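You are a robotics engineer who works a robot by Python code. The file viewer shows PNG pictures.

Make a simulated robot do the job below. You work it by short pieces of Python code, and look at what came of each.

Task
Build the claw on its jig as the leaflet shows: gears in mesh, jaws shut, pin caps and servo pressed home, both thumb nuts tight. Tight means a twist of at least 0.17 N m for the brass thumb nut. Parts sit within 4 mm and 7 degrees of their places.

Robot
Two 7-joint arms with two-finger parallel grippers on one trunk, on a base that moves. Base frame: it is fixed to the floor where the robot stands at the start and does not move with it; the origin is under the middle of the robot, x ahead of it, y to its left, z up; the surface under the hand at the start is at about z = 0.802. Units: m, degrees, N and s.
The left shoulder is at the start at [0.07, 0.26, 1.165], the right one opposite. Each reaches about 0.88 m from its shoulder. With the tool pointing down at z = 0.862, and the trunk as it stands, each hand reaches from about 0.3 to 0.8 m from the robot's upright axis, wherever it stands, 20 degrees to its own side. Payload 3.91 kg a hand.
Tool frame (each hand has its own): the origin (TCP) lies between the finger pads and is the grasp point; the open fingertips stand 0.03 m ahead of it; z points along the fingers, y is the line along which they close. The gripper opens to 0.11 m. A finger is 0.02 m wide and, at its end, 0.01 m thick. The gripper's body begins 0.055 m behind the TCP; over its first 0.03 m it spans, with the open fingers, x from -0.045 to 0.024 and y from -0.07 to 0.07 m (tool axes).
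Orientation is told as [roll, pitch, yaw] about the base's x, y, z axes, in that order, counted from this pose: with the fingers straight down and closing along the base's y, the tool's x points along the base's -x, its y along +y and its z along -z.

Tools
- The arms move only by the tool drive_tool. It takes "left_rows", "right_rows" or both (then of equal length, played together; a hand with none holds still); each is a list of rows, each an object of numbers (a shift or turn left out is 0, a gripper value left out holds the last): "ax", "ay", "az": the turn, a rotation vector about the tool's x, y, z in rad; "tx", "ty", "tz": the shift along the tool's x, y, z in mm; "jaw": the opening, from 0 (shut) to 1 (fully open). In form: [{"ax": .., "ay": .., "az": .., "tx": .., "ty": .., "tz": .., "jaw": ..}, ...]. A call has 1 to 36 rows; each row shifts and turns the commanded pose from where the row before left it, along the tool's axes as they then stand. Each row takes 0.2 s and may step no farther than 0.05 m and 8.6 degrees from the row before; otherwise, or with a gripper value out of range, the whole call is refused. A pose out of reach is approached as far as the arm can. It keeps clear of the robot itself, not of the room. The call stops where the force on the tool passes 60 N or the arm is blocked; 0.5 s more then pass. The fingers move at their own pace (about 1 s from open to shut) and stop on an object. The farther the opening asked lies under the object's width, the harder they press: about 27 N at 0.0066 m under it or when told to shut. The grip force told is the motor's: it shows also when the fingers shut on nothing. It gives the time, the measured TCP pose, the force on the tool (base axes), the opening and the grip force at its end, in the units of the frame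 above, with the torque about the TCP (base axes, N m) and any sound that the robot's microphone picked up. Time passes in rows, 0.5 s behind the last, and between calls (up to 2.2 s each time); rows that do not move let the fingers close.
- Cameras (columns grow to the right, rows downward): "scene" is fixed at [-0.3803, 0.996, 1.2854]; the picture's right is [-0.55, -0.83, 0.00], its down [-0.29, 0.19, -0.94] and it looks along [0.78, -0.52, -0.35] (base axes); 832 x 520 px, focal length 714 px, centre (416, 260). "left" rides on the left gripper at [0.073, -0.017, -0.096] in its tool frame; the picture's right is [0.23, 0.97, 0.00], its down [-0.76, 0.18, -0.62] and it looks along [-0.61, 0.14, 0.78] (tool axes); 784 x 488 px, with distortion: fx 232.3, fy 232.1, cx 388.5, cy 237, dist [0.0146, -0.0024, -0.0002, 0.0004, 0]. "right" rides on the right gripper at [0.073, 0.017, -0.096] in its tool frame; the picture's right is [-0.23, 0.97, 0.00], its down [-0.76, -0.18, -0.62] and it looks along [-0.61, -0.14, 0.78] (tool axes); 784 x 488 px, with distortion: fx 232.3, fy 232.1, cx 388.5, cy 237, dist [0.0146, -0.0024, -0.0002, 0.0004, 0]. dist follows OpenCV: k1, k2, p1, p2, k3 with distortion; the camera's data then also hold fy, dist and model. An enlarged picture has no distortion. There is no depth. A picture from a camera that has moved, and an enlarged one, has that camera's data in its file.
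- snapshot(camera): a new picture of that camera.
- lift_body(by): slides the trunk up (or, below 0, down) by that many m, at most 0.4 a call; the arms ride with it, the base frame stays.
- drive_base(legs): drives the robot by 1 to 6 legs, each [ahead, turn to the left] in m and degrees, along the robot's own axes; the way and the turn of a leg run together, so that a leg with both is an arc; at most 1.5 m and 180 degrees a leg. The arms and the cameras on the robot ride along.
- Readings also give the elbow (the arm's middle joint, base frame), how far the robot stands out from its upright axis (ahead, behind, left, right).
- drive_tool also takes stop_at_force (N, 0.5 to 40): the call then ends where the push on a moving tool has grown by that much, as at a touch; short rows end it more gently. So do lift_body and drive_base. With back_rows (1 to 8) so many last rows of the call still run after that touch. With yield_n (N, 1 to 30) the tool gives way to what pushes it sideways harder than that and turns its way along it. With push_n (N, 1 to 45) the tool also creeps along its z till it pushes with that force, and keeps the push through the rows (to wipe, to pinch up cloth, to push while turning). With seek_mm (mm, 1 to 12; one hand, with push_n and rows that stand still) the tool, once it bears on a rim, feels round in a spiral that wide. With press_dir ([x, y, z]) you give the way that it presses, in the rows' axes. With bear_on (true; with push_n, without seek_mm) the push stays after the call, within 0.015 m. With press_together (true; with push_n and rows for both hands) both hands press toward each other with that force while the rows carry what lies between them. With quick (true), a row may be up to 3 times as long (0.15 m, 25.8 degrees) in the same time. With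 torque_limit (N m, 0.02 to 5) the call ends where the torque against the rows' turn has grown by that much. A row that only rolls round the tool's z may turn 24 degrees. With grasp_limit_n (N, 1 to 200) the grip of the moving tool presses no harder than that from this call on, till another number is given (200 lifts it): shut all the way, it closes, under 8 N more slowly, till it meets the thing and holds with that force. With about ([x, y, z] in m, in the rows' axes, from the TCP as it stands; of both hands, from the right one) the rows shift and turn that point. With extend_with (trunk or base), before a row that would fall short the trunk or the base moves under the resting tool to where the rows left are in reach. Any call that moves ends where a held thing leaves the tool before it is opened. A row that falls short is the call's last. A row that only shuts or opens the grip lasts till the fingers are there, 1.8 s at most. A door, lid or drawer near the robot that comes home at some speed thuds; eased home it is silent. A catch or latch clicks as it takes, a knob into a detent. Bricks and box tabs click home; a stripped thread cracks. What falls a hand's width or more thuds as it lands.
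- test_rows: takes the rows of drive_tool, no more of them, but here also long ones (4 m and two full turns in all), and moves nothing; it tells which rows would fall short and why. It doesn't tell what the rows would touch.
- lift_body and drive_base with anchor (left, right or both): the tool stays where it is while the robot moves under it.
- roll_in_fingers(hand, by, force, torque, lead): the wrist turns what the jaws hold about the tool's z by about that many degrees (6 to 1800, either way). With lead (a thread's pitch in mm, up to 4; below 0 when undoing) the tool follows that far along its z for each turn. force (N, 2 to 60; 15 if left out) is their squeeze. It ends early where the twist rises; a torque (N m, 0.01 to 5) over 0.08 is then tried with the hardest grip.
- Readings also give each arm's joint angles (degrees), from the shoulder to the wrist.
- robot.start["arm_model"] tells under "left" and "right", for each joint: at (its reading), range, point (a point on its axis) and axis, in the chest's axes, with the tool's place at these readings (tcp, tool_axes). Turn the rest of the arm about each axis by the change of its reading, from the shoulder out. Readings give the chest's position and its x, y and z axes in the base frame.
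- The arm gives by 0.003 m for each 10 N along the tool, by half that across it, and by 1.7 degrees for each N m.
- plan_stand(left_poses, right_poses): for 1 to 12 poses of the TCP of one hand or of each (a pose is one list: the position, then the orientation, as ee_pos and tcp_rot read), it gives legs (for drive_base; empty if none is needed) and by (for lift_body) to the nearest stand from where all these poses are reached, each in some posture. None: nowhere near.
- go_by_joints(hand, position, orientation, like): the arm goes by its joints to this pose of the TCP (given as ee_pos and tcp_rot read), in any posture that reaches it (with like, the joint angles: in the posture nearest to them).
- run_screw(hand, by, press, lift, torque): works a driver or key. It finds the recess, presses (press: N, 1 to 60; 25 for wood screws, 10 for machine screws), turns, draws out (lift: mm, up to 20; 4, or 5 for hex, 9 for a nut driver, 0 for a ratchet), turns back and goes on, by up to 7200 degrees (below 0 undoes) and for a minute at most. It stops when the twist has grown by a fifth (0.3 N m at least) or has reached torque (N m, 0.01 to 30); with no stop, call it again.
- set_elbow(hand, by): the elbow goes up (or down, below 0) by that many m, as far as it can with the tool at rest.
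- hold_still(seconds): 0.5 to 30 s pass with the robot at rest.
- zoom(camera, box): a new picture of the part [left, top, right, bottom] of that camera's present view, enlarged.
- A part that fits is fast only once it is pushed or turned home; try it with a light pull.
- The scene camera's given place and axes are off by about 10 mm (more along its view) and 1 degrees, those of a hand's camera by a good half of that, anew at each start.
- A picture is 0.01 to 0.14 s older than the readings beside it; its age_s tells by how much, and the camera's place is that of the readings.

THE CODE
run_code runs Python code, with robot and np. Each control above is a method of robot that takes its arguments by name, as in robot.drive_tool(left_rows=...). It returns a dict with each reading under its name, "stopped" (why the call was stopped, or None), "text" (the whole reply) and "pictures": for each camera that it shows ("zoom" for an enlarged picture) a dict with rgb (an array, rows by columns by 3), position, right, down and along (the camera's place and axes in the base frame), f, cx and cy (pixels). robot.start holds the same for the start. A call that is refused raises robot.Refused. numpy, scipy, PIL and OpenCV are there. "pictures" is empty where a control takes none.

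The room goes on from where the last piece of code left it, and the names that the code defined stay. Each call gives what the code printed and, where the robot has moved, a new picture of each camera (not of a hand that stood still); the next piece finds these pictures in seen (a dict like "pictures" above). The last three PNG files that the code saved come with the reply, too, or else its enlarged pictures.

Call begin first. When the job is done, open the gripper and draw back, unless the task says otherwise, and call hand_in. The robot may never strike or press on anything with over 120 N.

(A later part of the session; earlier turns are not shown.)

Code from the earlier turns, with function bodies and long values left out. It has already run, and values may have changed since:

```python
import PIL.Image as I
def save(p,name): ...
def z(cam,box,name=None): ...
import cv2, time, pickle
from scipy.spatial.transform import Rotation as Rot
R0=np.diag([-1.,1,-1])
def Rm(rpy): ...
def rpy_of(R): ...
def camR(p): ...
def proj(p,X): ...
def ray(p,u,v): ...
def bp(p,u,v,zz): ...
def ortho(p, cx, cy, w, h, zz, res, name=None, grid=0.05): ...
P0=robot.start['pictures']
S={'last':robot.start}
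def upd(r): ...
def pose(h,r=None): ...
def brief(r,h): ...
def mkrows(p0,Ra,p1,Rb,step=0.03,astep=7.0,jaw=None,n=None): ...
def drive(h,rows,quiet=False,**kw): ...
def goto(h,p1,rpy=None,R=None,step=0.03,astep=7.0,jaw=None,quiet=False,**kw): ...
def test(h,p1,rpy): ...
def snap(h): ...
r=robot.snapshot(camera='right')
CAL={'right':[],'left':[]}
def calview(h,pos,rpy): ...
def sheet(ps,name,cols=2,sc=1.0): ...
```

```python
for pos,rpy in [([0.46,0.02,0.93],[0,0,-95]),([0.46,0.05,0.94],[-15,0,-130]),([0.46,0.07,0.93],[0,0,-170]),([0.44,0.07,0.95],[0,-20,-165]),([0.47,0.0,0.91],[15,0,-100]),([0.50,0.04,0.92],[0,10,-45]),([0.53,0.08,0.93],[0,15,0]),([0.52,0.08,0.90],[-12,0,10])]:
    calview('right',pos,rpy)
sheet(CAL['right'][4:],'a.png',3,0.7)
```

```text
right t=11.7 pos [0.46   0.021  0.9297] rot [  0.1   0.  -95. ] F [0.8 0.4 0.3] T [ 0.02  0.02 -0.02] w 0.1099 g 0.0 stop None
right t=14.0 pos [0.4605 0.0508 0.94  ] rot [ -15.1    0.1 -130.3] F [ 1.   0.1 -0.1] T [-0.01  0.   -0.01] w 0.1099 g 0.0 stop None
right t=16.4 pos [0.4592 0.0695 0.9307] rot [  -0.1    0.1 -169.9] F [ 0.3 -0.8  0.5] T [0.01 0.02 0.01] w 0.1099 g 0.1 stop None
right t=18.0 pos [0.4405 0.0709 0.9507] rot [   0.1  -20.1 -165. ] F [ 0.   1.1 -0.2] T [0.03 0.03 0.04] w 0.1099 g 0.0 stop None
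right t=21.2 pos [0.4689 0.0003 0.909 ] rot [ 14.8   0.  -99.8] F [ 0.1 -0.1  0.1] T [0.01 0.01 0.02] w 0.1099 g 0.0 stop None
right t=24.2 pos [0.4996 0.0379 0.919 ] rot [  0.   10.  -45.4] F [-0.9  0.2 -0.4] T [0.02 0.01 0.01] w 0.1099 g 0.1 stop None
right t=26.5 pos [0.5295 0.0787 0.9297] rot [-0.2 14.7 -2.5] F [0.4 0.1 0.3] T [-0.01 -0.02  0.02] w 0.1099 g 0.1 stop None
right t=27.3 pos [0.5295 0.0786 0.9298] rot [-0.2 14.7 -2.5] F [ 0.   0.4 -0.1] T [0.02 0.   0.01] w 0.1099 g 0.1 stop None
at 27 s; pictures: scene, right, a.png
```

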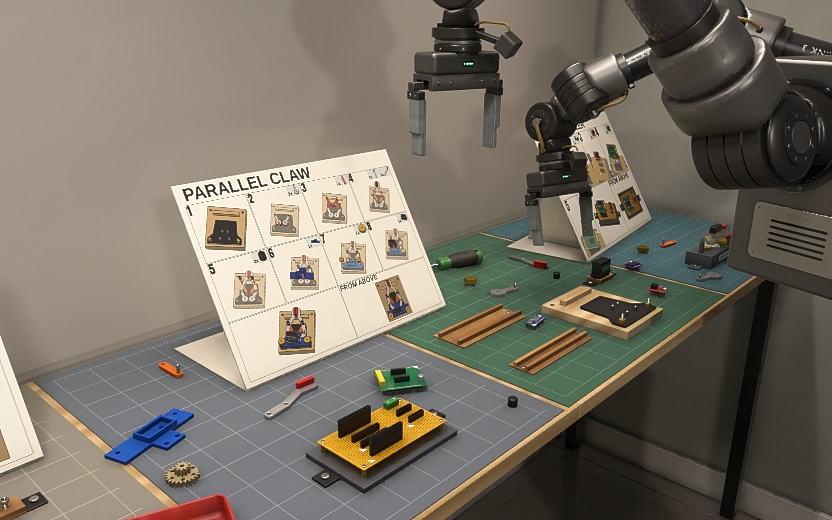

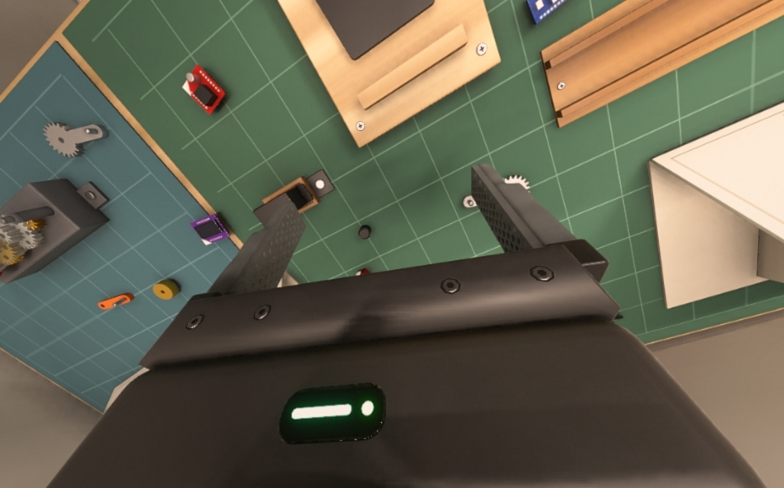

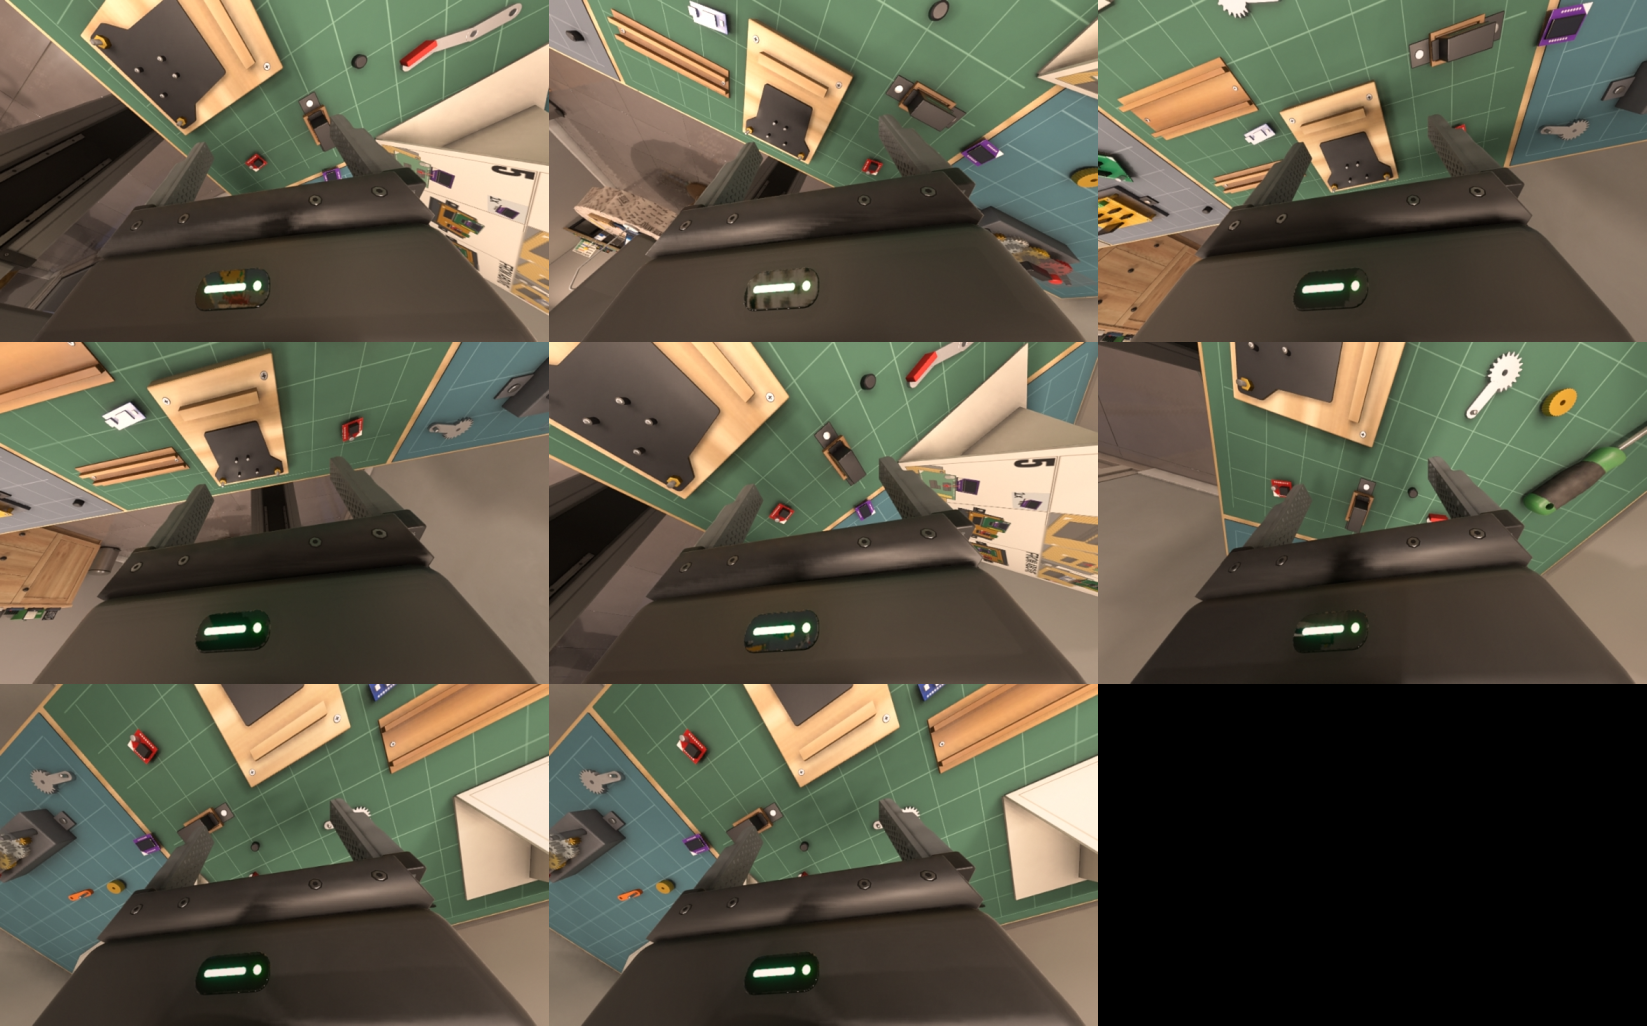

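```python
print(S['last']['text'])
CAL['right']=CAL['right'][:-1]
ims=[ortho(CAL['right'][k],0.5,0.08,0.6,0.5,0.802,0.0008,None,0.1) for k in (0,3,6,10)]
sheet(ims,'a.png')
```

```text
clock: 27.3
left_ee_pos: [0.4083, 0.4207, 1.1472]
left_tcp_rot: [0.0, 0.0, -0.1]
left_wrist_force: [-0.3, -0.7, -0.3]
left_mean force: [-0.01, -0.01, 0.02]
left_torque: [0.04, 0.0, 0.01]
left_width: 0.1102
left_finger_force: 0.1
left_joint angles: [-13.0, 140.3, 20.3, 115.9, -64.0, 42.6, 141.6]
left_elbow: [0.1656, 0.493, 1.4478]
right_ee_pos: [0.5295, 0.0786, 0.9298]
right_tcp_rot: [-0.2, 14.7, -2.5]
right_wrist_force: [0.0, 0.4, -0.1]
right_mean force: [0.11, -0.48, 0.17]
right_torque: [0.02, 0.0, 0.01]
right_width: 0.1099
right_finger_force: 0.1
right_joint angles: [113.5, -23.0, -142.6, 62.7, -33.1, 59.1, -166.6]
right_elbow: [0.3949, -0.094, 1.2773]
trunk travel left (down, up): [-0.675, 0.265]
robot x, y, heading: [0.0001, 0.0024, -0.0]
stands out: [0.631, 0.284, 0.576, 0.334]
chest position: [-0.0013, 0.0007, 1.1646]
chest axes: [[1.0, 0.0, -0.0001], [0.0, 1.0, -0.0003], [0.0001, 0.0003, 1.0]]
at 27 s; pictures: a.png
```

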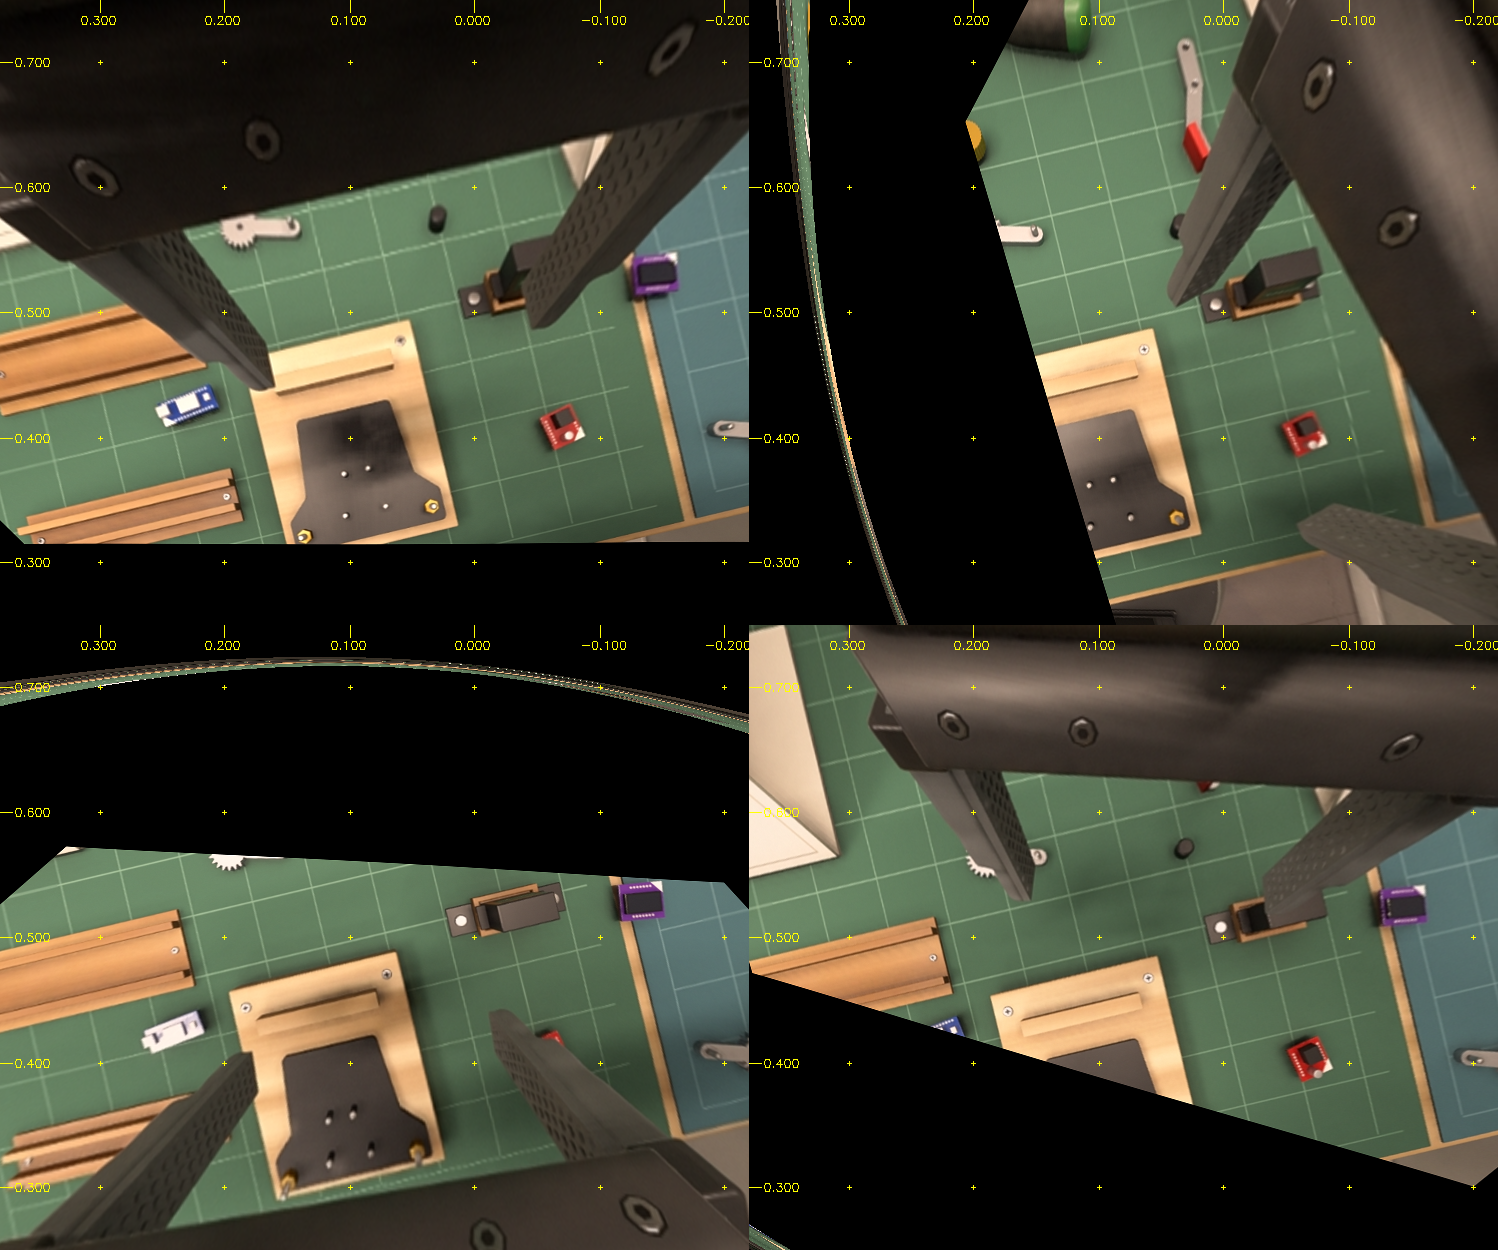

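```python
from scipy import ndimage as ndi
from scipy.optimize import least_squares
def ridges(p,sig=1.0,mat='green'):
    rgb=p['rgb'].astype(np.uint8)
    g=rgb.astype(float).mean(2)
    med=cv2.medianBlur(rgb,7).astype(float)
    if mat=='green':
        ok=(med[...,1]>med[...,0]*1.08)&(med[...,1]>med[...,2]*1.15)&(med[...,1]>45)
    ok=ndi.binary_erosion(ok,iterations=4)
    D=lambda a,b: ndi.gaussian_filter(g,sig,order=(a,b))
    gx,gy,gxx,gyy,gxy=D(0,1),D(1,0),D(0,2),D(2,0),D(1,1)
    tr=(gxx+gyy)/2; df=np.sqrt(((gxx-gyy)/2)**2+gxy**2); l1=tr-df; l2=tr+df
    ang=0.5*np.arctan2(2*gxy,gxx-gyy)+np.pi/2; nx,ny=np.cos(ang),np.sin(ang)
    t=-(gx*nx+gy*ny)/np.where(np.abs(l1)<1e-6,-1e-6,l1)
    m=ok&(l1<-2.0)&(np.abs(l2)<0.35*np.abs(l1))&(np.abs(t*nx)<=0.5)&(np.abs(t*ny)<=0.5)
    m[:4]=0;m[-4:]=0;m[:,:4]=0;m[:,-4:]=0
    v,u=np.nonzero(m)
    return np.stack([u+(t*nx)[m],v+(t*ny)[m],nx[m],ny[m]],1)
def undist(p,uv):
    x=(uv[:,0]-p['cx'])/p['f']; y=(uv[:,1]-p['cy'])/p.get('fy',p['f'])
    q=np.stack([x,y],1)
    if p.get('dist') is not None: q=cv2.undistortPoints(q[:,None,:].astype(float),np.eye(3),np.array(p['dist'],float))[:,0]
    return np.c_[q,np.ones(len(q))]
def prep(p):
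    rg=ridges(p); p['rg']=rg; p['n']=undist(p,rg[:,:2]); p['n2']=undist(p,rg[:,:2]+0.5*rg[:,2:]); p['n3']=undist(p,rg[:,:2]+0.5*np.c_[-rg[:,3],rg[:,2]])
for p in CAL['right']: prep(p)
print([len(p['rg']) for p in CAL['right']])
def corr(p,d):
    # d: 3 shift (cam frame), 3 rotvec (cam frame)
    C=camR(p); U,_,Vt=np.linalg.svd(C); C=U@Vt
    return np.asarray(p['position'])+d[:3]@C, Rot.from_rotvec(d[3:6]).as_matrix().T@C
def onplane(n,o,C,zz):
    dd=n@C; return o+dd*((zz-o[2])/dd[:,2])[:,None]
import matplotlib
```

```text
[2477, 2440, 2858, 3149, 2469, 2666, 2946, 2353, 2060, 3581, 3300]
Traceback (most recent call last):
  File "code11", line 35, in <module>
    import matplotlib
ModuleNotFoundError: No module named 'matplotlib'
at 27 s; pictures: none, as the robot has not moved
```

```python
def gridinit(p,d,zz=0.802):
    o,C=corr(p,d); X=onplane(p['n'],o,C,zz); T=onplane(p['n3'],o,C,zz)-X
    a=np.arctan2(T[:,1],T[:,0]); th=np.angle(np.mean(np.exp(4j*a)))/4
    return X,a,th
for p in CAL['right']:
    X,a,th=gridinit(p,np.zeros(6))
    th0=np.radians(13)
    e1=np.array([np.cos(th),np.sin(th)]); e2=np.array([-np.sin(th),np.cos(th)])
    al=np.abs(np.cos(a-th))>0.98; ac=np.abs(np.sin(a-th))>0.98
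    Xc=X[:,:2]-[0.5,0.05]
    out=[]
    for sel,e in ((ac,e1),(al,e2)):
        s=Xc[sel]@e; sp=np.linspace(0.04,0.06,201); A=np.array([np.mean(np.exp(2j*np.pi*s/k)) for k in sp]); i=np.argmax(abs(A))
        out+= [sp[i],abs(A[i]),np.angle(A[i])/2/np.pi*sp[i]]
    print('%.2f'%np.degrees(th),np.array(out))
```

```text
13.15 [0.0489 0.9933 0.0003 0.049  0.9972 0.012 ]
13.36 [ 0.0489  0.9991 -0.0008  0.0489  0.9973  0.0117]
13.33 [ 0.0488  0.9937 -0.0007  0.0488  0.9964  0.0173]
13.61 [ 0.0488  0.9915 -0.0013  0.0488  0.9866  0.0186]
13.34 [0.0487 0.9986 0.0025 0.0486 0.9991 0.0213]
13.43 [0.0492 0.9994 0.0056 0.0488 0.9992 0.0241]
12.98 [0.0487 0.9904 0.0083 0.0489 0.9973 0.0203]
12.83 [0.0486 0.9858 0.0072 0.0484 0.9883 0.0193]
13.31 [0.0484 0.9986 0.0059 0.0482 0.9987 0.0221]
13.46 [0.0488 0.9952 0.0001 0.0486 0.9928 0.0185]
13.36 [0.0491 0.9992 0.0012 0.049  0.9966 0.0148]
at 27 s; pictures: none, as the robot has not moved
```

```python
def gridres(p,d,G,assign=None,dp=None):
    x0,y0,th,s1,s2,zz=G
    o,C=corr(p,d)
    if dp is not None:
        o=o+dp[:3]; C=C@Rot.from_rotvec(dp[3:]).as_matrix().T
    X=onplane(p['n'],o,C,zz); X2=onplane(p['n2'],o,C,zz)
    E=np.array([[np.cos(th),np.sin(th)],[-np.sin(th),np.cos(th)]])
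    q=(X[:,:2]-[x0,y0])@E.T/[s1,s2]; q2=(X2[:,:2]-[x0,y0])@E.T/[s1,s2]
    if assign is None:
        T=(onplane(p['n3'],o,C,zz)-X)[:,:2]@E.T
        ax=np.where(np.abs(T[:,0])<np.abs(T[:,1]),0,1)
        good=np.min(np.abs(T),1)<0.25*np.max(np.abs(T),1)
        idx=np.arange(len(q)); k=np.round(q[idx,ax]); good&=np.abs(q[idx,ax]-k)<0.25
        return (idx[good],ax[good],k[good])
    idx,ax,k=assign
    return (q[idx,ax]-k)/np.abs(q2[idx,ax]-q[idx,ax])*0.5
def fitcal(ps,d0,G0,fixG=False):
    d=d0.copy();G=np.array(G0,float)
    for it in range(3):
        A=[gridres(p,d,G) for p in ps]
        if it>0:
            A2=[]
            for p,a in zip(ps,A):
                r=gridres(p,d,G,a); m=np.abs(r)<(3 if it==1 else 1.8); A2.append(tuple(x[m] for x in a))
            A=A2
        f=lambda x: np.concatenate([gridres(p,x[:6],G if fixG else x[6:],a) for p,a in zip(ps,A)])
        s=least_squares(f,d if fixG else np.r_[d,G],loss='soft_l1',f_scale=0.5,x_scale='jac')
        d=s.x[:6]; G=G if fixG else s.x[6:]
    print('d mm',d[:3]*1000,'deg',np.degrees(d[3:]),'G',G*[1,1,180/np.pi,1000,1000,1],'rms',np.sqrt(np.mean(s.fun**2)))
    DP=[]
    for p,a in zip(ps,A):
        s=least_squares(lambda x:gridres(p,d,G,a,x),np.zeros(6),loss='soft_l1',f_scale=0.3,x_scale='jac')
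        print('view dp mm',np.round(s.x[:3]*1000,2),'deg',np.round(np.degrees(s.x[3:]),3),'rms %.3f'%np.sqrt(np.mean(s.fun**2)),'before %.3f'%np.sqrt(np.mean(gridres(p,d,G,a)**2)))
        DP.append(s.x)
    return d,G,np.array(DP)
th=np.radians(13.3)
G0=[0.5+0.003*np.cos(th)-0.018*np.sin(th),0.05+0.003*np.sin(th)+0.018*np.cos(th),th,0.0488,0.0488,0.802]
dR,GG,DP=fitcal(CAL['right'],np.zeros(6),G0)
```

```text
d mm [ 4.3805  6.7859 -4.4798] deg [ 0.3314  0.5767 -0.7899] G [ 0.5027  0.069  14.3652 50.1633 50.1529  0.8026] rms 0.6665812975390205
view dp mm [-0.21 -0.06 -0.87] deg [ 0.053 -0.073 -0.03 ] rms 0.116 before 0.413
view dp mm [-0.38  0.5   0.22] deg [0.007 0.012 0.06 ] rms 0.105 before 0.683
view dp mm [ 0.16 -1.03 -0.9 ] deg [ 0.117  0.115 -0.05 ] rms 0.152 before 0.880
view dp mm [ 0.21  0.16 -0.38] deg [-0.11  -0.104  0.065] rms 0.131 before 0.572
view dp mm [ 0.36  0.58 -0.13] deg [-0.046 -0.053 -0.037] rms 0.152 before 0.628
view dp mm [ 0.06 -0.3   0.27] deg [-0.067  0.009 -0.021] rms 0.124 before 0.575
view dp mm [ 0.86  1.66 -0.48] deg [-0.033 -0.034  0.053] rms 0.105 before 1.241
view dp mm [ 0.04  1.18 -0.22] deg [-0.153  0.083  0.036] rms 0.141 before 0.346
view dp mm [-0.57 -0.49 -0.34] deg [-0.163 -0.089  0.028] rms 0.118 before 0.810
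view dp mm [-0.23 -0.02  0.12] deg [-0.02  -0.041  0.114] rms 0.129 before 0.330
view dp mm [-0.16  0.4  -0.47] deg [-0.1   -0.023  0.017] rms 0.104 before 0.434
at 27 s; pictures: none, as the robot has not moved
```

```python
STD=('clock','left_','right_','trunk travel','robot x','stands out','chest ')
def extra(r):
    return [l for l in r['text'].split('\n') if not l.startswith(STD)]
def brief(r,h):
    print(h,'t=%.1f'%r['clock'],'pos',np.array(r[h+'_ee_pos']),'rot',np.array(r[h+'_tcp_rot']),'F',np.array(r[h+'_wrist_force']),'T',np.array(r[h+'_torque']),'w',r[h+'_width'],'g',r[h+'_finger_force'],'J',np.round(r[h+'_joint angles']).astype(int).tolist(),extra(r))
goto('right',[0.48,0.0,1.02],[0,0,-10])
goto('right',[0.42,-0.27,1.05],[0,0,-10])
goto('left',[0.42,0.22,1.05],[0,0,14])
def calview(h,pos,rpy):
    r=goto(h,pos,rpy,quiet=True); brief(r,h)
    r=upd(robot.hold_still(seconds=0.5))
    p=snap(h); p['tool']=pose(h); CAL[h].append(p)
    return p
for pos,rpy in [([0.42,0.12,0.95],[0,0,14]),([0.45,0.12,0.92],[0,20,0]),([0.45,0.12,0.93],[-15,0,30]),([0.47,0.12,0.93],[0,0,60])]:
    calview('left',pos,rpy)
sheet(CAL['left'],'a.png')
```

```text
right t=28.8 pos [ 0.4799 -0.0002  1.0198] rot [ 0.2 -0.3 -9.7] F [ 0.3  0.3 -0.1] T [-0.03  0.01  0.  ] w 0.1099 g 0.0 J [133, -7, -130, 100, -38, 35, -152] ["right joints allow a turn about the tool's z of: [340.0, -30.0]"]
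right t=32.2 pos [ 0.4214 -0.2617  1.0496] rot [ -0.1   0.3 -10.2] F [-1.  -0.5 -0.3] T [0.   0.   0.04] w 0.1099 g 0.1 J [148, 26, -146, 128, -43, 27, -172] ['right hand out of reach, approached as far as the arm can: row 10 (row 10: joint 3, 7 at its end (1 is at the shoulder); short by 0.009 m and 0.0 degrees)', "right joints allow a turn about the tool's z of: [340.0, 0.0]"]
left t=33.9 pos [0.4158 0.3143 1.097 ] rot [ 0.1 -0.1  7.6] F [ 0.1 -0.7  0.3] T [ 0.02  0.   -0.02] w 0.1102 g 0.0 J [-37, 136, 57, 126, -74, 33, 173] ['left hand out of reach, approached as far as the arm can: row 5 (row 5: joint 7 at its end (1 is at the shoulder); short by 0.022 m and 1.0 degrees)', "left joints allow a turn about the tool's z of: [340.0, 0.0]"]
left t=34.9 pos [0.4163 0.3127 1.0963] rot [ 0.1 -0.2  7.6] F [ 0.1 -0.2  0.2] T [ 0.01  0.01 -0.03] w 0.1102 g 0.1 J [-44, 134, 68, 125, -83, 32, 173] ['left hand out of reach, approached as far as the arm can: row 1 (row 1: joint 5, 7 at its end (1 is at the shoulder); short by 0.025 m and 1.0 degrees)', "left joints allow a turn about the tool's z of: [340.0, 0.0]"]
left t=35.8 pos [0.4159 0.3118 1.0935] rot [0.  0.6 7.6] F [0.2 0.  0.6] T [ 0.02  0.01 -0.04] w 0.1102 g 0.0 J [-45, 134, 68, 125, -83, 32, 172] ['left hand out of reach, approached as far as the arm can: row 1 (row 1: joint 5, 7 at its end (1 is at the shoulder); short by 0.026 m and 2.0 degrees)', "left joints allow a turn about the tool's z of: [340.0, 0.0]"]
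left t=36.6 pos [0.4156 0.3119 1.0936] rot [0.  0.5 7.5] F [-0.3  0.2  0. ] T [ 0.02  0.02 -0.02] w 0.1102 g 0.0 J [-45, 134, 68, 125, -83, 32, 172] ['left hand out of reach, approached as far as the arm can: row 1 (row 1: joint 5, 7 at its end (1 is at the shoulder); short by 0.028 m and 3.0 degrees)', "left joints allow a turn about the tool's z of: [340.0, 0.0]"]
left t=37.4 pos [0.4156 0.3119 1.0936] rot [0.  0.5 7.5] F [ 0.  -0.4  0.6] T [0.03 0.01 0.02] w 0.1102 g 0.1 J [-45, 134, 68, 125, -83, 32, 172] ['left hand out of reach, approached as far as the arm can: row 1 (row 1: joint 5, 7 at its end (1 is at the shoulder); short by 0.029 m and 6.0 degrees)', "left joints allow a turn about the tool's z of: [340.0, 0.0]"]
at 38 s; pictures: scene, right, left, a.png
```

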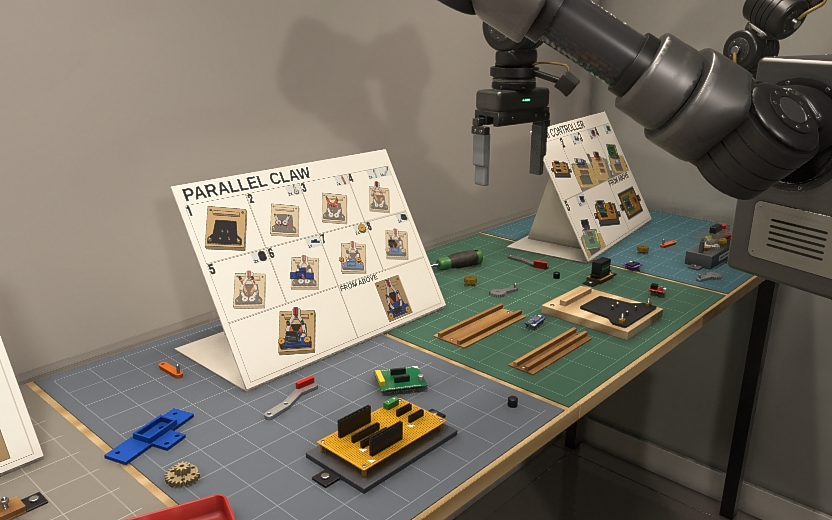

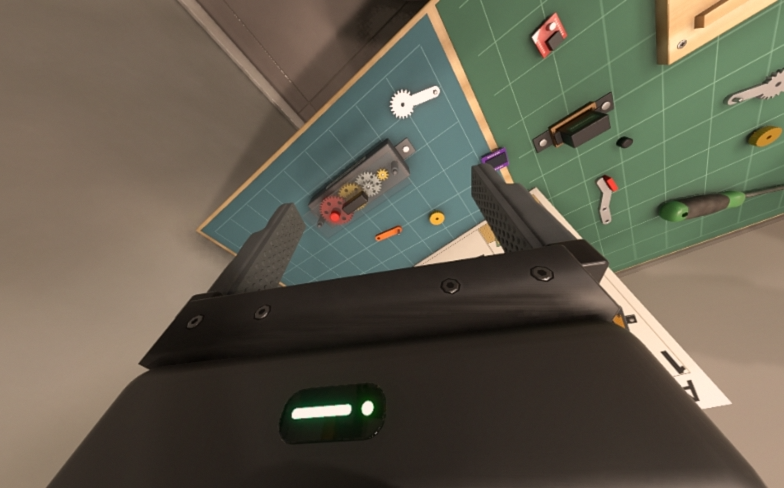

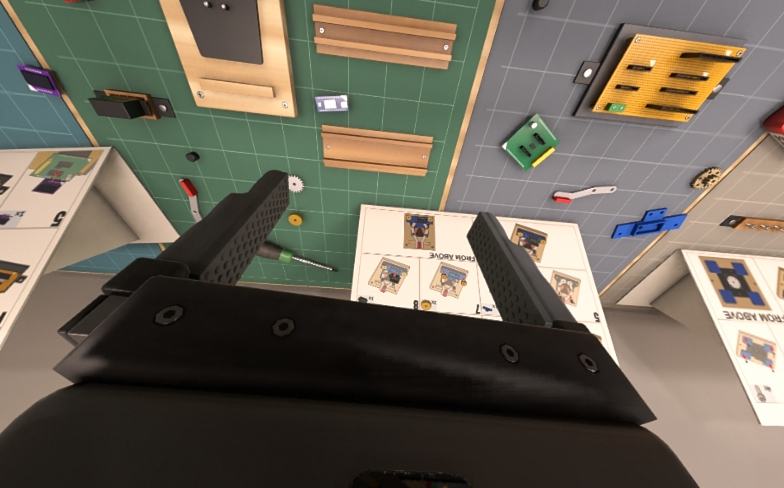

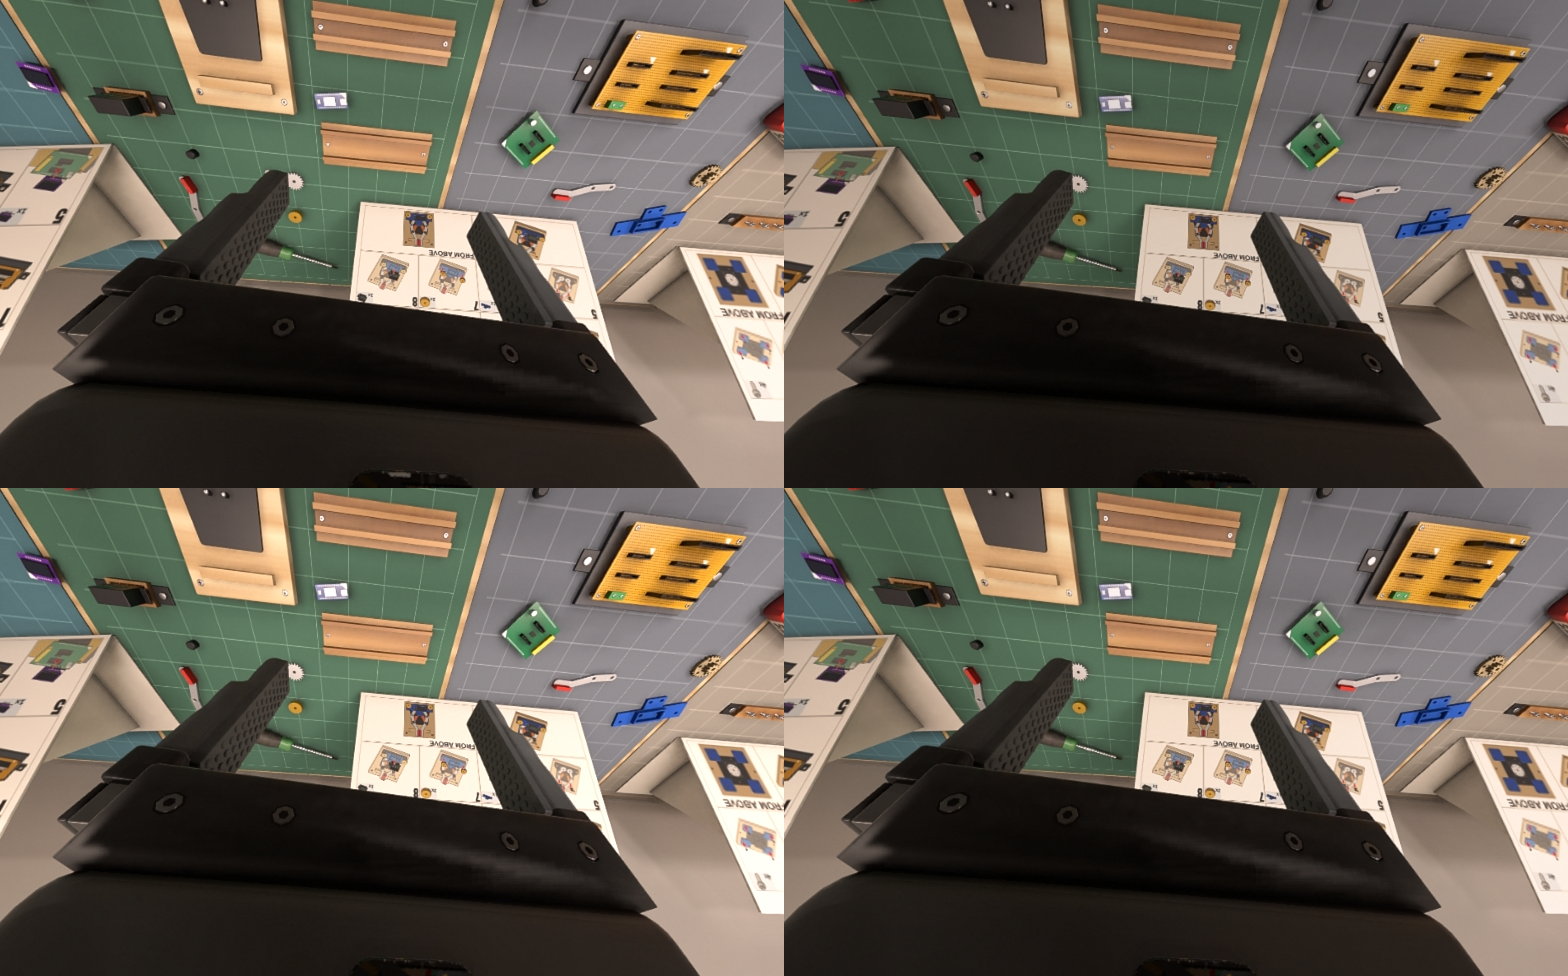

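```python
AM=robot.start['arm_model']
def fk(h,q,full=False):
    m=AM[h]; R=np.eye(3); t=np.zeros(3); pts=[];axs=[]
    for i in range(7):
        a=np.array(m['axis'][i]);a/=np.linalg.norm(a); p=np.array(m['point'][i])
        pts.append(R@p+t); axs.append(R@a)
        Ri=Rot.from_rotvec(a*np.radians(q[i]-m['at'][i])).as_matrix()
        t=R@(p-Ri@p)+t; R=R@Ri
    P=R@np.array(m['tcp'])+t; RR=R@np.array(m['tool_axes']).T
    return (P,RR,np.array(pts),np.array(axs)) if full else (P,RR)
def chest(r=None):
    r=r or S['last']; return np.array(r['chest position']),np.array(r['chest axes']).T
for h in('left','right'):
    P,RR=fk(h,S['last'][h+'_joint angles']); c,C=chest(); print(C@P+c,rpy_of(C@RR),pose(h)[0])
def ik(h,pos,R,q0,w=0.0,ch=None):
    c,C=ch or chest(); pc=C.T@(np.asarray(pos)-c); Rc=C.T@R
    lim=np.array(AM[h]['range']); mid=lim.mean(1); half=(lim[:,1]-lim[:,0])/2
    def f(q):
        P,RR=fk(h,q); return np.r_[(P-pc)*1000,np.degrees(Rot.from_matrix(RR@Rc.T).as_rotvec())*5,w*((q-mid)/half)**5,1e-3*(q-q0)]
    s=least_squares(f,np.clip(q0,lim[:,0]+.1,lim[:,1]-.1),bounds=(lim[:,0],lim[:,1]))
    q=s.x; return q,np.linalg.norm(s.fun[:6]),np.min(np.minimum(q-lim[:,0],lim[:,1]-q))
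def iks(h,pos,rpy,n=25,ch=None):
    lim=np.array(AM[h]['range']); rng=np.random.default_rng(0); out=[]
    for k in range(n):
        q,e,m=ik(h,pos,Rm(rpy),rng.uniform(lim[:,0],lim[:,1]),w=1.0,ch=ch)
        if e<0.5 and not any(np.abs(q-o[0]).max()<10 for o in out): out.append((q,m))
    c,C=ch or chest()
    for q,m in sorted(out,key=lambda o:-o[1]): print('  ',np.round(q).astype(int),'margin %.0f'%m,'elbow',C@fk(h,q,True)[2][3]+c)
    return out
for h in('left','right'):
  for yaw in(14,-76,-166,104):
    print(h,yaw); iks(h,[0.38,0.1,0.86],[0,0,yaw],12)
```

```text
[0.4152 0.3115 1.093 ] [0.0081 0.583  7.5072] [0.4156 0.3119 1.0936]
[ 0.4199 -0.2615  1.049 ] [ -0.1101   0.2217 -10.2238] [ 0.4213 -0.262   1.049 ]
left 14
   [ 103   10 -117  126  -62   -4 -144] margin 18 elbow [0.4404 0.297  1.2377]
left -76
   [ 103   10 -117  126  -63   -4  126] margin 18 elbow [0.4407 0.298  1.2357]
left -166
   [ 103   10 -117  126  -63   -4   36] margin 18 elbow [0.4407 0.2977 1.2362]
left 104
   [ 103   10 -117  126  -63   -4  -54] margin 18 elbow [0.4407 0.2978 1.2361]
right 14
   [ 104  -19 -114   97  -60   10 -168] margin 4 elbow [ 0.4106 -0.1086  1.2352]
right -76
   [ 100  -18 -109   96  -67    7  -81] margin 5 elbow [ 0.4179 -0.1166  1.2128]
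right -166
   [ 100  -18 -109   96  -67    7    9] margin 5 elbow [ 0.4179 -0.1166  1.2127]
right 104
   [ 100  -18 -109   96  -67    7   99] margin 5 elbow [ 0.4179 -0.1166  1.2125]
at 38 s; pictures: none, as the robot has not moved
```

```python
def mkch(back,turn,dz):
    Rz=Rot.from_euler('z',turn,degrees=True).as_matrix(); return (Rz@np.array([-back,0,0])+[0,0,1.164+dz],Rz)
qn=np.array([103,10,-117,126,-62,-4,0.])
T={'left':[('jigL',[0.35,0.14,0.86]),('jigR',[0.37,0.05,0.86]),('cover',[0.42,0.86,0.835]),('linkB',[0.56,0.79,0.835]),('capB',[0.24,0.47,0.835]),('gearA',[0.56,0.18,0.835])],
   'right':[('jigL',[0.35,0.14,0.86]),('jigR',[0.37,0.05,0.86]),('linkA',[0.59,-0.33,0.835]),('gearB',[0.405,-0.21,0.835]),('fingA',[0.67,0.02,0.835])]}
for back,turn,dz in [(0,0,0),(0,14,0),(0.05,14,0),(0,14,0.1),(0.05,14,0.1),(0,14,-0.1)]:
    print(back,turn,dz)
    for h in T:
        s=''
        for n,p in T[h]:
            q,e,m=ik(h,p,Rm([0,0,180]),qn,1.0,mkch(back,turn,dz)); s+=' %s %.0f%s'%(n,m,'' if e<0.5 else '!')
        print('   ',h,s)
```

```text
0 0 0
    left  jigL 8 jigR 21 cover 0! linkB 0! capB 4 gearA 20
    right  jigL 0 jigR 11 linkA 18 gearB 17 fingA 0!
0 14 0
    left  jigL 22 jigR 13 cover 0! linkB 0! capB 11 gearA 19
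    right  jigL 11 jigR 22 linkA 16 gearB 4 fingA 17
0.05 14 0
    left  jigL 22 jigR 14 cover 0! linkB 0! capB 15 gearA 13
    right  jigL 13 jigR 22 linkA 16 gearB 15 fingA 0!
0 14 0.1
    left  jigL 20 jigR 12 cover 0! linkB 0! capB 20 gearA 18
    right  jigL 11 jigR 20 linkA 21 gearB 17 fingA 19
0.05 14 0.1
    left  jigL 20 jigR 14 cover 0! linkB 0! capB 20 gearA 6
    right  jigL 12 jigR 20 linkA 21 gearB 20 fingA 0!
0 14 -0.1
    left  jigL 18 jigR 15 cover 0! linkB 0! capB 5 gearA 19
    right  jigL 13 jigR 19 linkA 11 gearB 0! fingA 16
at 38 s; pictures: none, as the robot has not moved
```

```python
class Short(Exception): pass
def goto(h,p1,rpy=None,R=None,step=0.03,astep=7.0,jaw=None,quiet=False,check=True,**kw):
    p0,Ra=pose(h)
    Rb=R if R is not None else (Rm(rpy) if rpy is not None else Ra)
    if p1 is None: p1=p0
    rows=mkrows(p0,Ra,p1,Rb,step,astep,jaw)
    while rows:
        r=drive(h,rows[:36],quiet=True,**kw); rows=rows[36:]
        bad=r['stopped'] or 'out of reach' in r['text']
        if bad: break
    if not quiet or bad: brief(r,h)
    if bad and check: raise Short(str(extra(r)))
    return r
goto('left',[0.41,0.36,1.16],[0,0,0])
o=iks('left',[0.42,0.33,1.16],[0,0,60],15)
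```

```text
left t=39.0 pos [0.4081 0.3609 1.159 ] rot [-0.4 -0.2  0. ] F [-0.5 -0.6  0. ] T [-0.01 -0.01  0.  ] w 0.1102 g 0.0 J [-25, 135, 49, 118, -80, 41, 151] ["left joints allow a turn about the tool's z of: [320.0, -20.0]"]
   [ 154   40 -132  118  -75   43 -144] margin 9 elbow [0.222  0.4868 1.4317]
   [ -24  142   44  118  -70   43 -143] margin 5 elbow [0.2147 0.4795 1.4417]
   [ 155  -21  133  119   49   46 -122] margin 2 elbow [0.24   0.1478 1.4867]
at 39 s; pictures: scene, left
```

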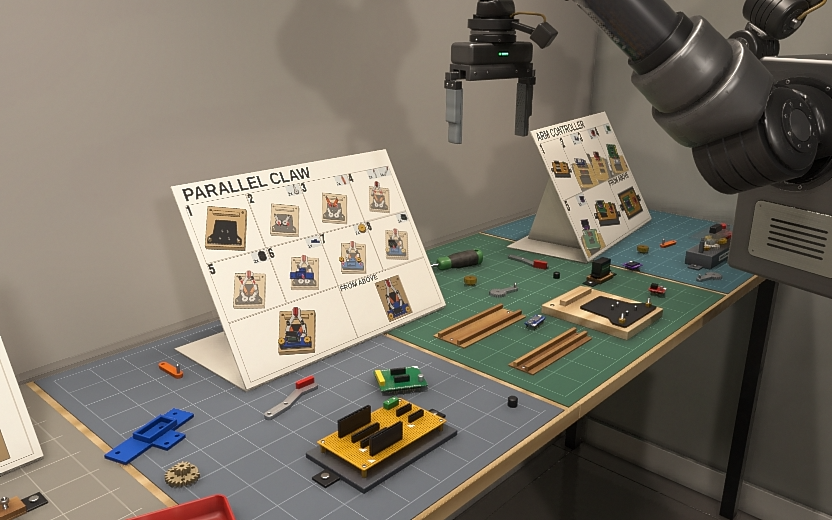

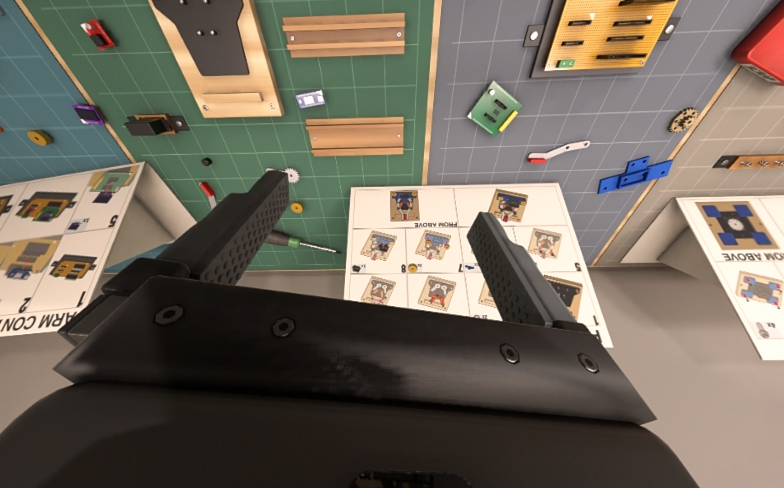

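```python
q0=np.array(S['last']['left_joint angles']); q1=o[0][0]
c,C=chest()
for t in np.linspace(0,1,9):
    P,RR,pts,_=fk('left',q0+(q1-q0)*t,True); print(P+c,pts[3]+c,pts[5]+c,RR[:,2])
```

```text
[0.4089 0.3616 1.1591] [0.2085 0.5138 1.4142] [0.4083 0.363  1.3491] [ 0.0036 -0.0074 -1.    ]
[0.3859 0.3279 1.3345] [0.0942 0.5922 1.3512] [0.2851 0.4257 1.4624] [ 0.5311 -0.5144 -0.6733]
[0.2279 0.3481 1.4921] [0.0574 0.6349 1.2333] [0.1186 0.5034 1.4861] [ 0.5752 -0.8174  0.0316]
[-0.0035  0.4269  1.4975] [0.1147 0.6363 1.1262] [-0.0155  0.5861  1.3945] [ 0.0632 -0.8377  0.5424]
[-0.1486  0.5282  1.3249] [0.2343 0.5953 1.0904] [-0.0347  0.6491  1.2326] [-0.5996 -0.6364  0.4853]
[-0.0951  0.5951  1.0976] [0.352  0.5157 1.1495] [0.0821 0.6634 1.1029] [-0.9326 -0.3598 -0.0283]
[0.1149 0.5826 0.9792] [0.4036 0.4058 1.2777] [0.2651 0.61   1.0923] [-0.7907 -0.1443 -0.5949]
[0.3275 0.483  1.0273] [0.3594 0.2781 1.4123] [0.401  0.4907 1.2024] [-0.387  -0.0404 -0.9212]
[0.42   0.3301 1.1601] [0.24   0.1477 1.4867] [0.42   0.3301 1.3501] [-0.      0.0003 -1.    ]
at 39 s; pictures: none, as the robot has not moved
```

```python
q1=max(o,key=lambda x:x[1])[0]; print(q1)
for t in np.linspace(0,1,9):
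    P,RR,pts,_=fk('left',q0+(q1-q0)*t,True); print(P+c,pts[3]+c,pts[5]+c,RR[:,2])
```

```text
[ 154.1425   40.0112 -131.6058  117.9166  -74.5472   42.5439 -144.019 ]
[0.4089 0.3616 1.1591] [0.2085 0.5138 1.4142] [0.4083 0.363  1.3491] [ 0.0036 -0.0074 -1.    ]
[0.3687 0.451  1.1648] [0.1081 0.5717 1.3819] [0.3481 0.4775 1.3518] [ 0.109  -0.1392 -0.9843]
[0.341  0.4863 1.1288] [0.0531 0.6138 1.3065] [0.3059 0.5515 1.3038] [ 0.1852 -0.3433 -0.9208]
[0.3471 0.4666 1.0835] [0.0584 0.6365 1.2237] [0.3109 0.5711 1.238 ] [ 0.1909 -0.5502 -0.8129]
[0.3749 0.4085 1.0592] [0.1149 0.6384 1.1713] [0.3559 0.5386 1.1964] [ 0.1004 -0.685  -0.7216]
[0.4004 0.3405 1.0615] [0.1928 0.6207 1.1738] [0.4083 0.4722 1.1983] [-0.0417 -0.6928 -0.7199]
[0.4136 0.2932 1.0787] [0.2545 0.5867 1.2332] [0.4397 0.3991 1.2343] [-0.138  -0.5572 -0.8188]
[0.4204 0.2879 1.1072] [0.2689 0.5407 1.3301] [0.4428 0.346  1.2867] [-0.1179 -0.3055 -0.9448]
[0.42   0.33   1.1601] [0.222  0.4867 1.4318] [0.42   0.3301 1.3501] [ 0.      0.0003 -1.    ]
at 39 s; pictures: none, as the robot has not moved
```

```python
r=upd(robot.go_by_joints(hand='left',position=[0.42,0.33,1.16],orientation=[0,0,60],like=[float(x) for x in q1])); brief(r,'left')
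```

```text
Traceback (most recent call last):
  File "code20", line 2, in <module>
    r=upd(robot.go_by_joints(hand='left',position=[0.42,0.33,1.16],orientation=[0,0,60],like=[float(x) for x in q1])); brief(r,'left')
          ~~~~~~~~~~~~~~~~~~^^^^^^^^^^^^^^^^^^^^^^^^^^^^^^^^^^^^^^^^^^^^^^^^^^^^^^^^^^^^^^^^^^^^^^^^^^^^^^^^^^^^^^^^
Refused: it found no way there; nothing moved
at 39 s; pictures: scene
```

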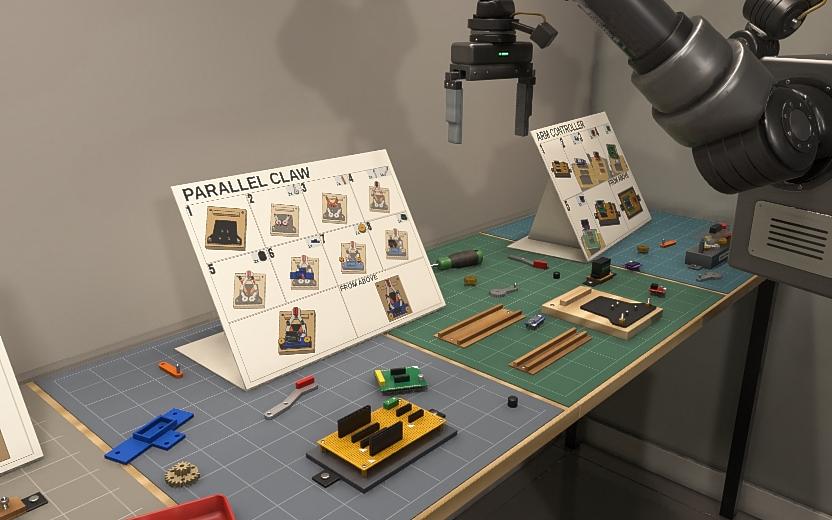

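```python
for pos in ([0.40,0.30,1.05],[0.40,0.25,1.0],[0.40,0.35,1.0],[0.38,0.42,1.03],[0.42,0.2,1.02]):
    q,e,m=ik('left',pos,Rm([0,0,90]),np.array([140,30,-130,118,-70,30,-100.]),1.0)
    Ps=np.array([fk('left',q0+(q-q0)*t)[0]+c for t in np.linspace(0,1,21)])
    a=Ps[0];b=Ps[-1];u=(b-a)/np.linalg.norm(b-a); s=np.clip((Ps-a)@u,0,np.linalg.norm(b-a)); dev=np.linalg.norm(Ps-a-s[:,None]*u,axis=1).max()
    print(pos,np.round(q),round(e,2),round(m),'minz',Ps[:,2].min(),'dev',dev,'maxx',Ps[:,0].max())
```

```text
[0.4, 0.3, 1.05] [ 138.   44. -123.  133.  -69.   26.  -97.] 0.0 11 minz 1.0134054003086828 dev 0.1539746092337101 maxx 0.40886672354121034
[0.4, 0.25, 1.0] [ 127.   37. -119.  135.  -66.   17.  -86.] 0.01 9 minz 0.9849115402282599 dev 0.1557882758479492 maxx 0.40886672354121034
[0.4, 0.35, 1.0] [ 133.   52. -127.  132.  -72.   17. -105.] 0.0 12 minz 0.9711446813671563 dev 0.15837651746117937 maxx 0.40886672354121034
[0.38, 0.42, 1.03] [ 146.   61. -136.  130.  -79.   22. -120.] 0.01 5 minz 0.9880754001051602 dev 0.13183456402728655 maxx 0.40886672354121034
[0.42, 0.2, 1.02] [ 128.   29. -117.  129.  -64.   21.  -83.] 0.0 15 minz 1.0045261489921906 dev 0.14705523826232397 maxx 0.4199815293197114
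at 39 s; pictures: none, as the robot has not moved
```

```python
r=upd(robot.go_by_joints(hand='left',position=[0.42,0.2,1.02],orientation=[0,0,90],like=[float(x) for x in q])); brief(r,'left')
```

```text
Traceback (most recent call last):
  File "code22", line 2, in <module>
    r=upd(robot.go_by_joints(hand='left',position=[0.42,0.2,1.02],orientation=[0,0,90],like=[float(x) for x in q])); brief(r,'left')
          ~~~~~~~~~~~~~~~~~~^^^^^^^^^^^^^^^^^^^^^^^^^^^^^^^^^^^^^^^^^^^^^^^^^^^^^^^^^^^^^^^^^^^^^^^^^^^^^^^^^^^^^^
Refused: it found no way there; nothing moved
at 39 s; pictures: scene
```

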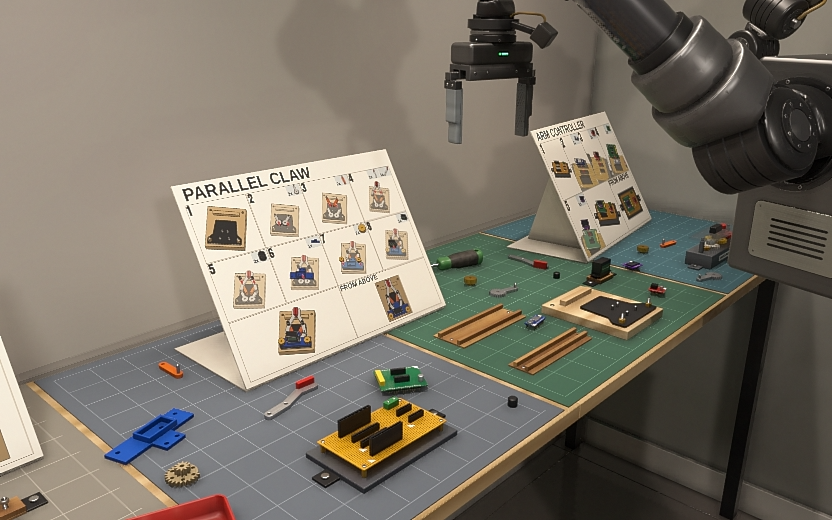

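```python
goto('left',None,[0,0,-80]); goto('left',None,[0,0,-160])
q0=np.array(S['last']['left_joint angles'])
# postures with the upper arm straight out to the side (joint 2 near 90)
lim=np.array(AM['left']['range'])
for j1 in (-20,20,60,100,130):
    best=None
    def f(x):
        qq=np.r_[j1,90,x]; P,RR=fk('left',qq); return np.r_[(RR[:,2]-[0,0,-1])*30,(P+c-[0.33,0.5,1.10])*100,x[4]*0.01]
    s=least_squares(f,np.array([30-j1,120,-60,30,0.]),bounds=(lim[2:,0]+6,lim[2:,1]-6)); qq=np.r_[j1,90,s.x]; P,RR=fk('left',qq)
    print(np.round(qq),P+c,RR[:,2])
```

```text
left t=41.9 pos [0.408  0.3583 1.1593] rot [ -0.2   0.2 -80.3] F [0.  0.7 0.1] T [0.03 0.01 0.01] w 0.1102 g 0.0 J [-18, 141, 36, 119, -68, 44, 72] ["left joints allow a turn about the tool's z of: [240.0, -100.0]"]
left t=44.8 pos [0.408  0.3582 1.1583] rot [   0.1    0.2 -159.7] F [-0.3 -1.2 -0.4] T [ 0.02 -0.03  0.  ] w 0.1102 g 0.0 J [-18, 141, 35, 120, -68, 43, -7] ["left joints allow a turn about the tool's z of: [160.0, -180.0]"]
[-20.  90.  36. 129. -78.  11.   1.] [0.3808 0.4544 0.9846] [ 0.2951 -0.2752 -0.915 ]
[ 20.  90.  -4. 129. -78.  11.   2.] [0.3809 0.4544 0.9846] [ 0.295  -0.2751 -0.915 ]
[ 60.  90. -44. 129. -78.  11.   2.] [0.3809 0.4544 0.9846] [ 0.2949 -0.2751 -0.9151]
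[100.  90. -84. 129. -78.  11.   2.] [0.3809 0.4544 0.9847] [ 0.2948 -0.275  -0.9151]
[ 130.   90. -114.  129.  -78.   11.    2.] [0.3808 0.4544 0.9847] [ 0.2948 -0.2749 -0.9152]
at 45 s; pictures: scene, left
```

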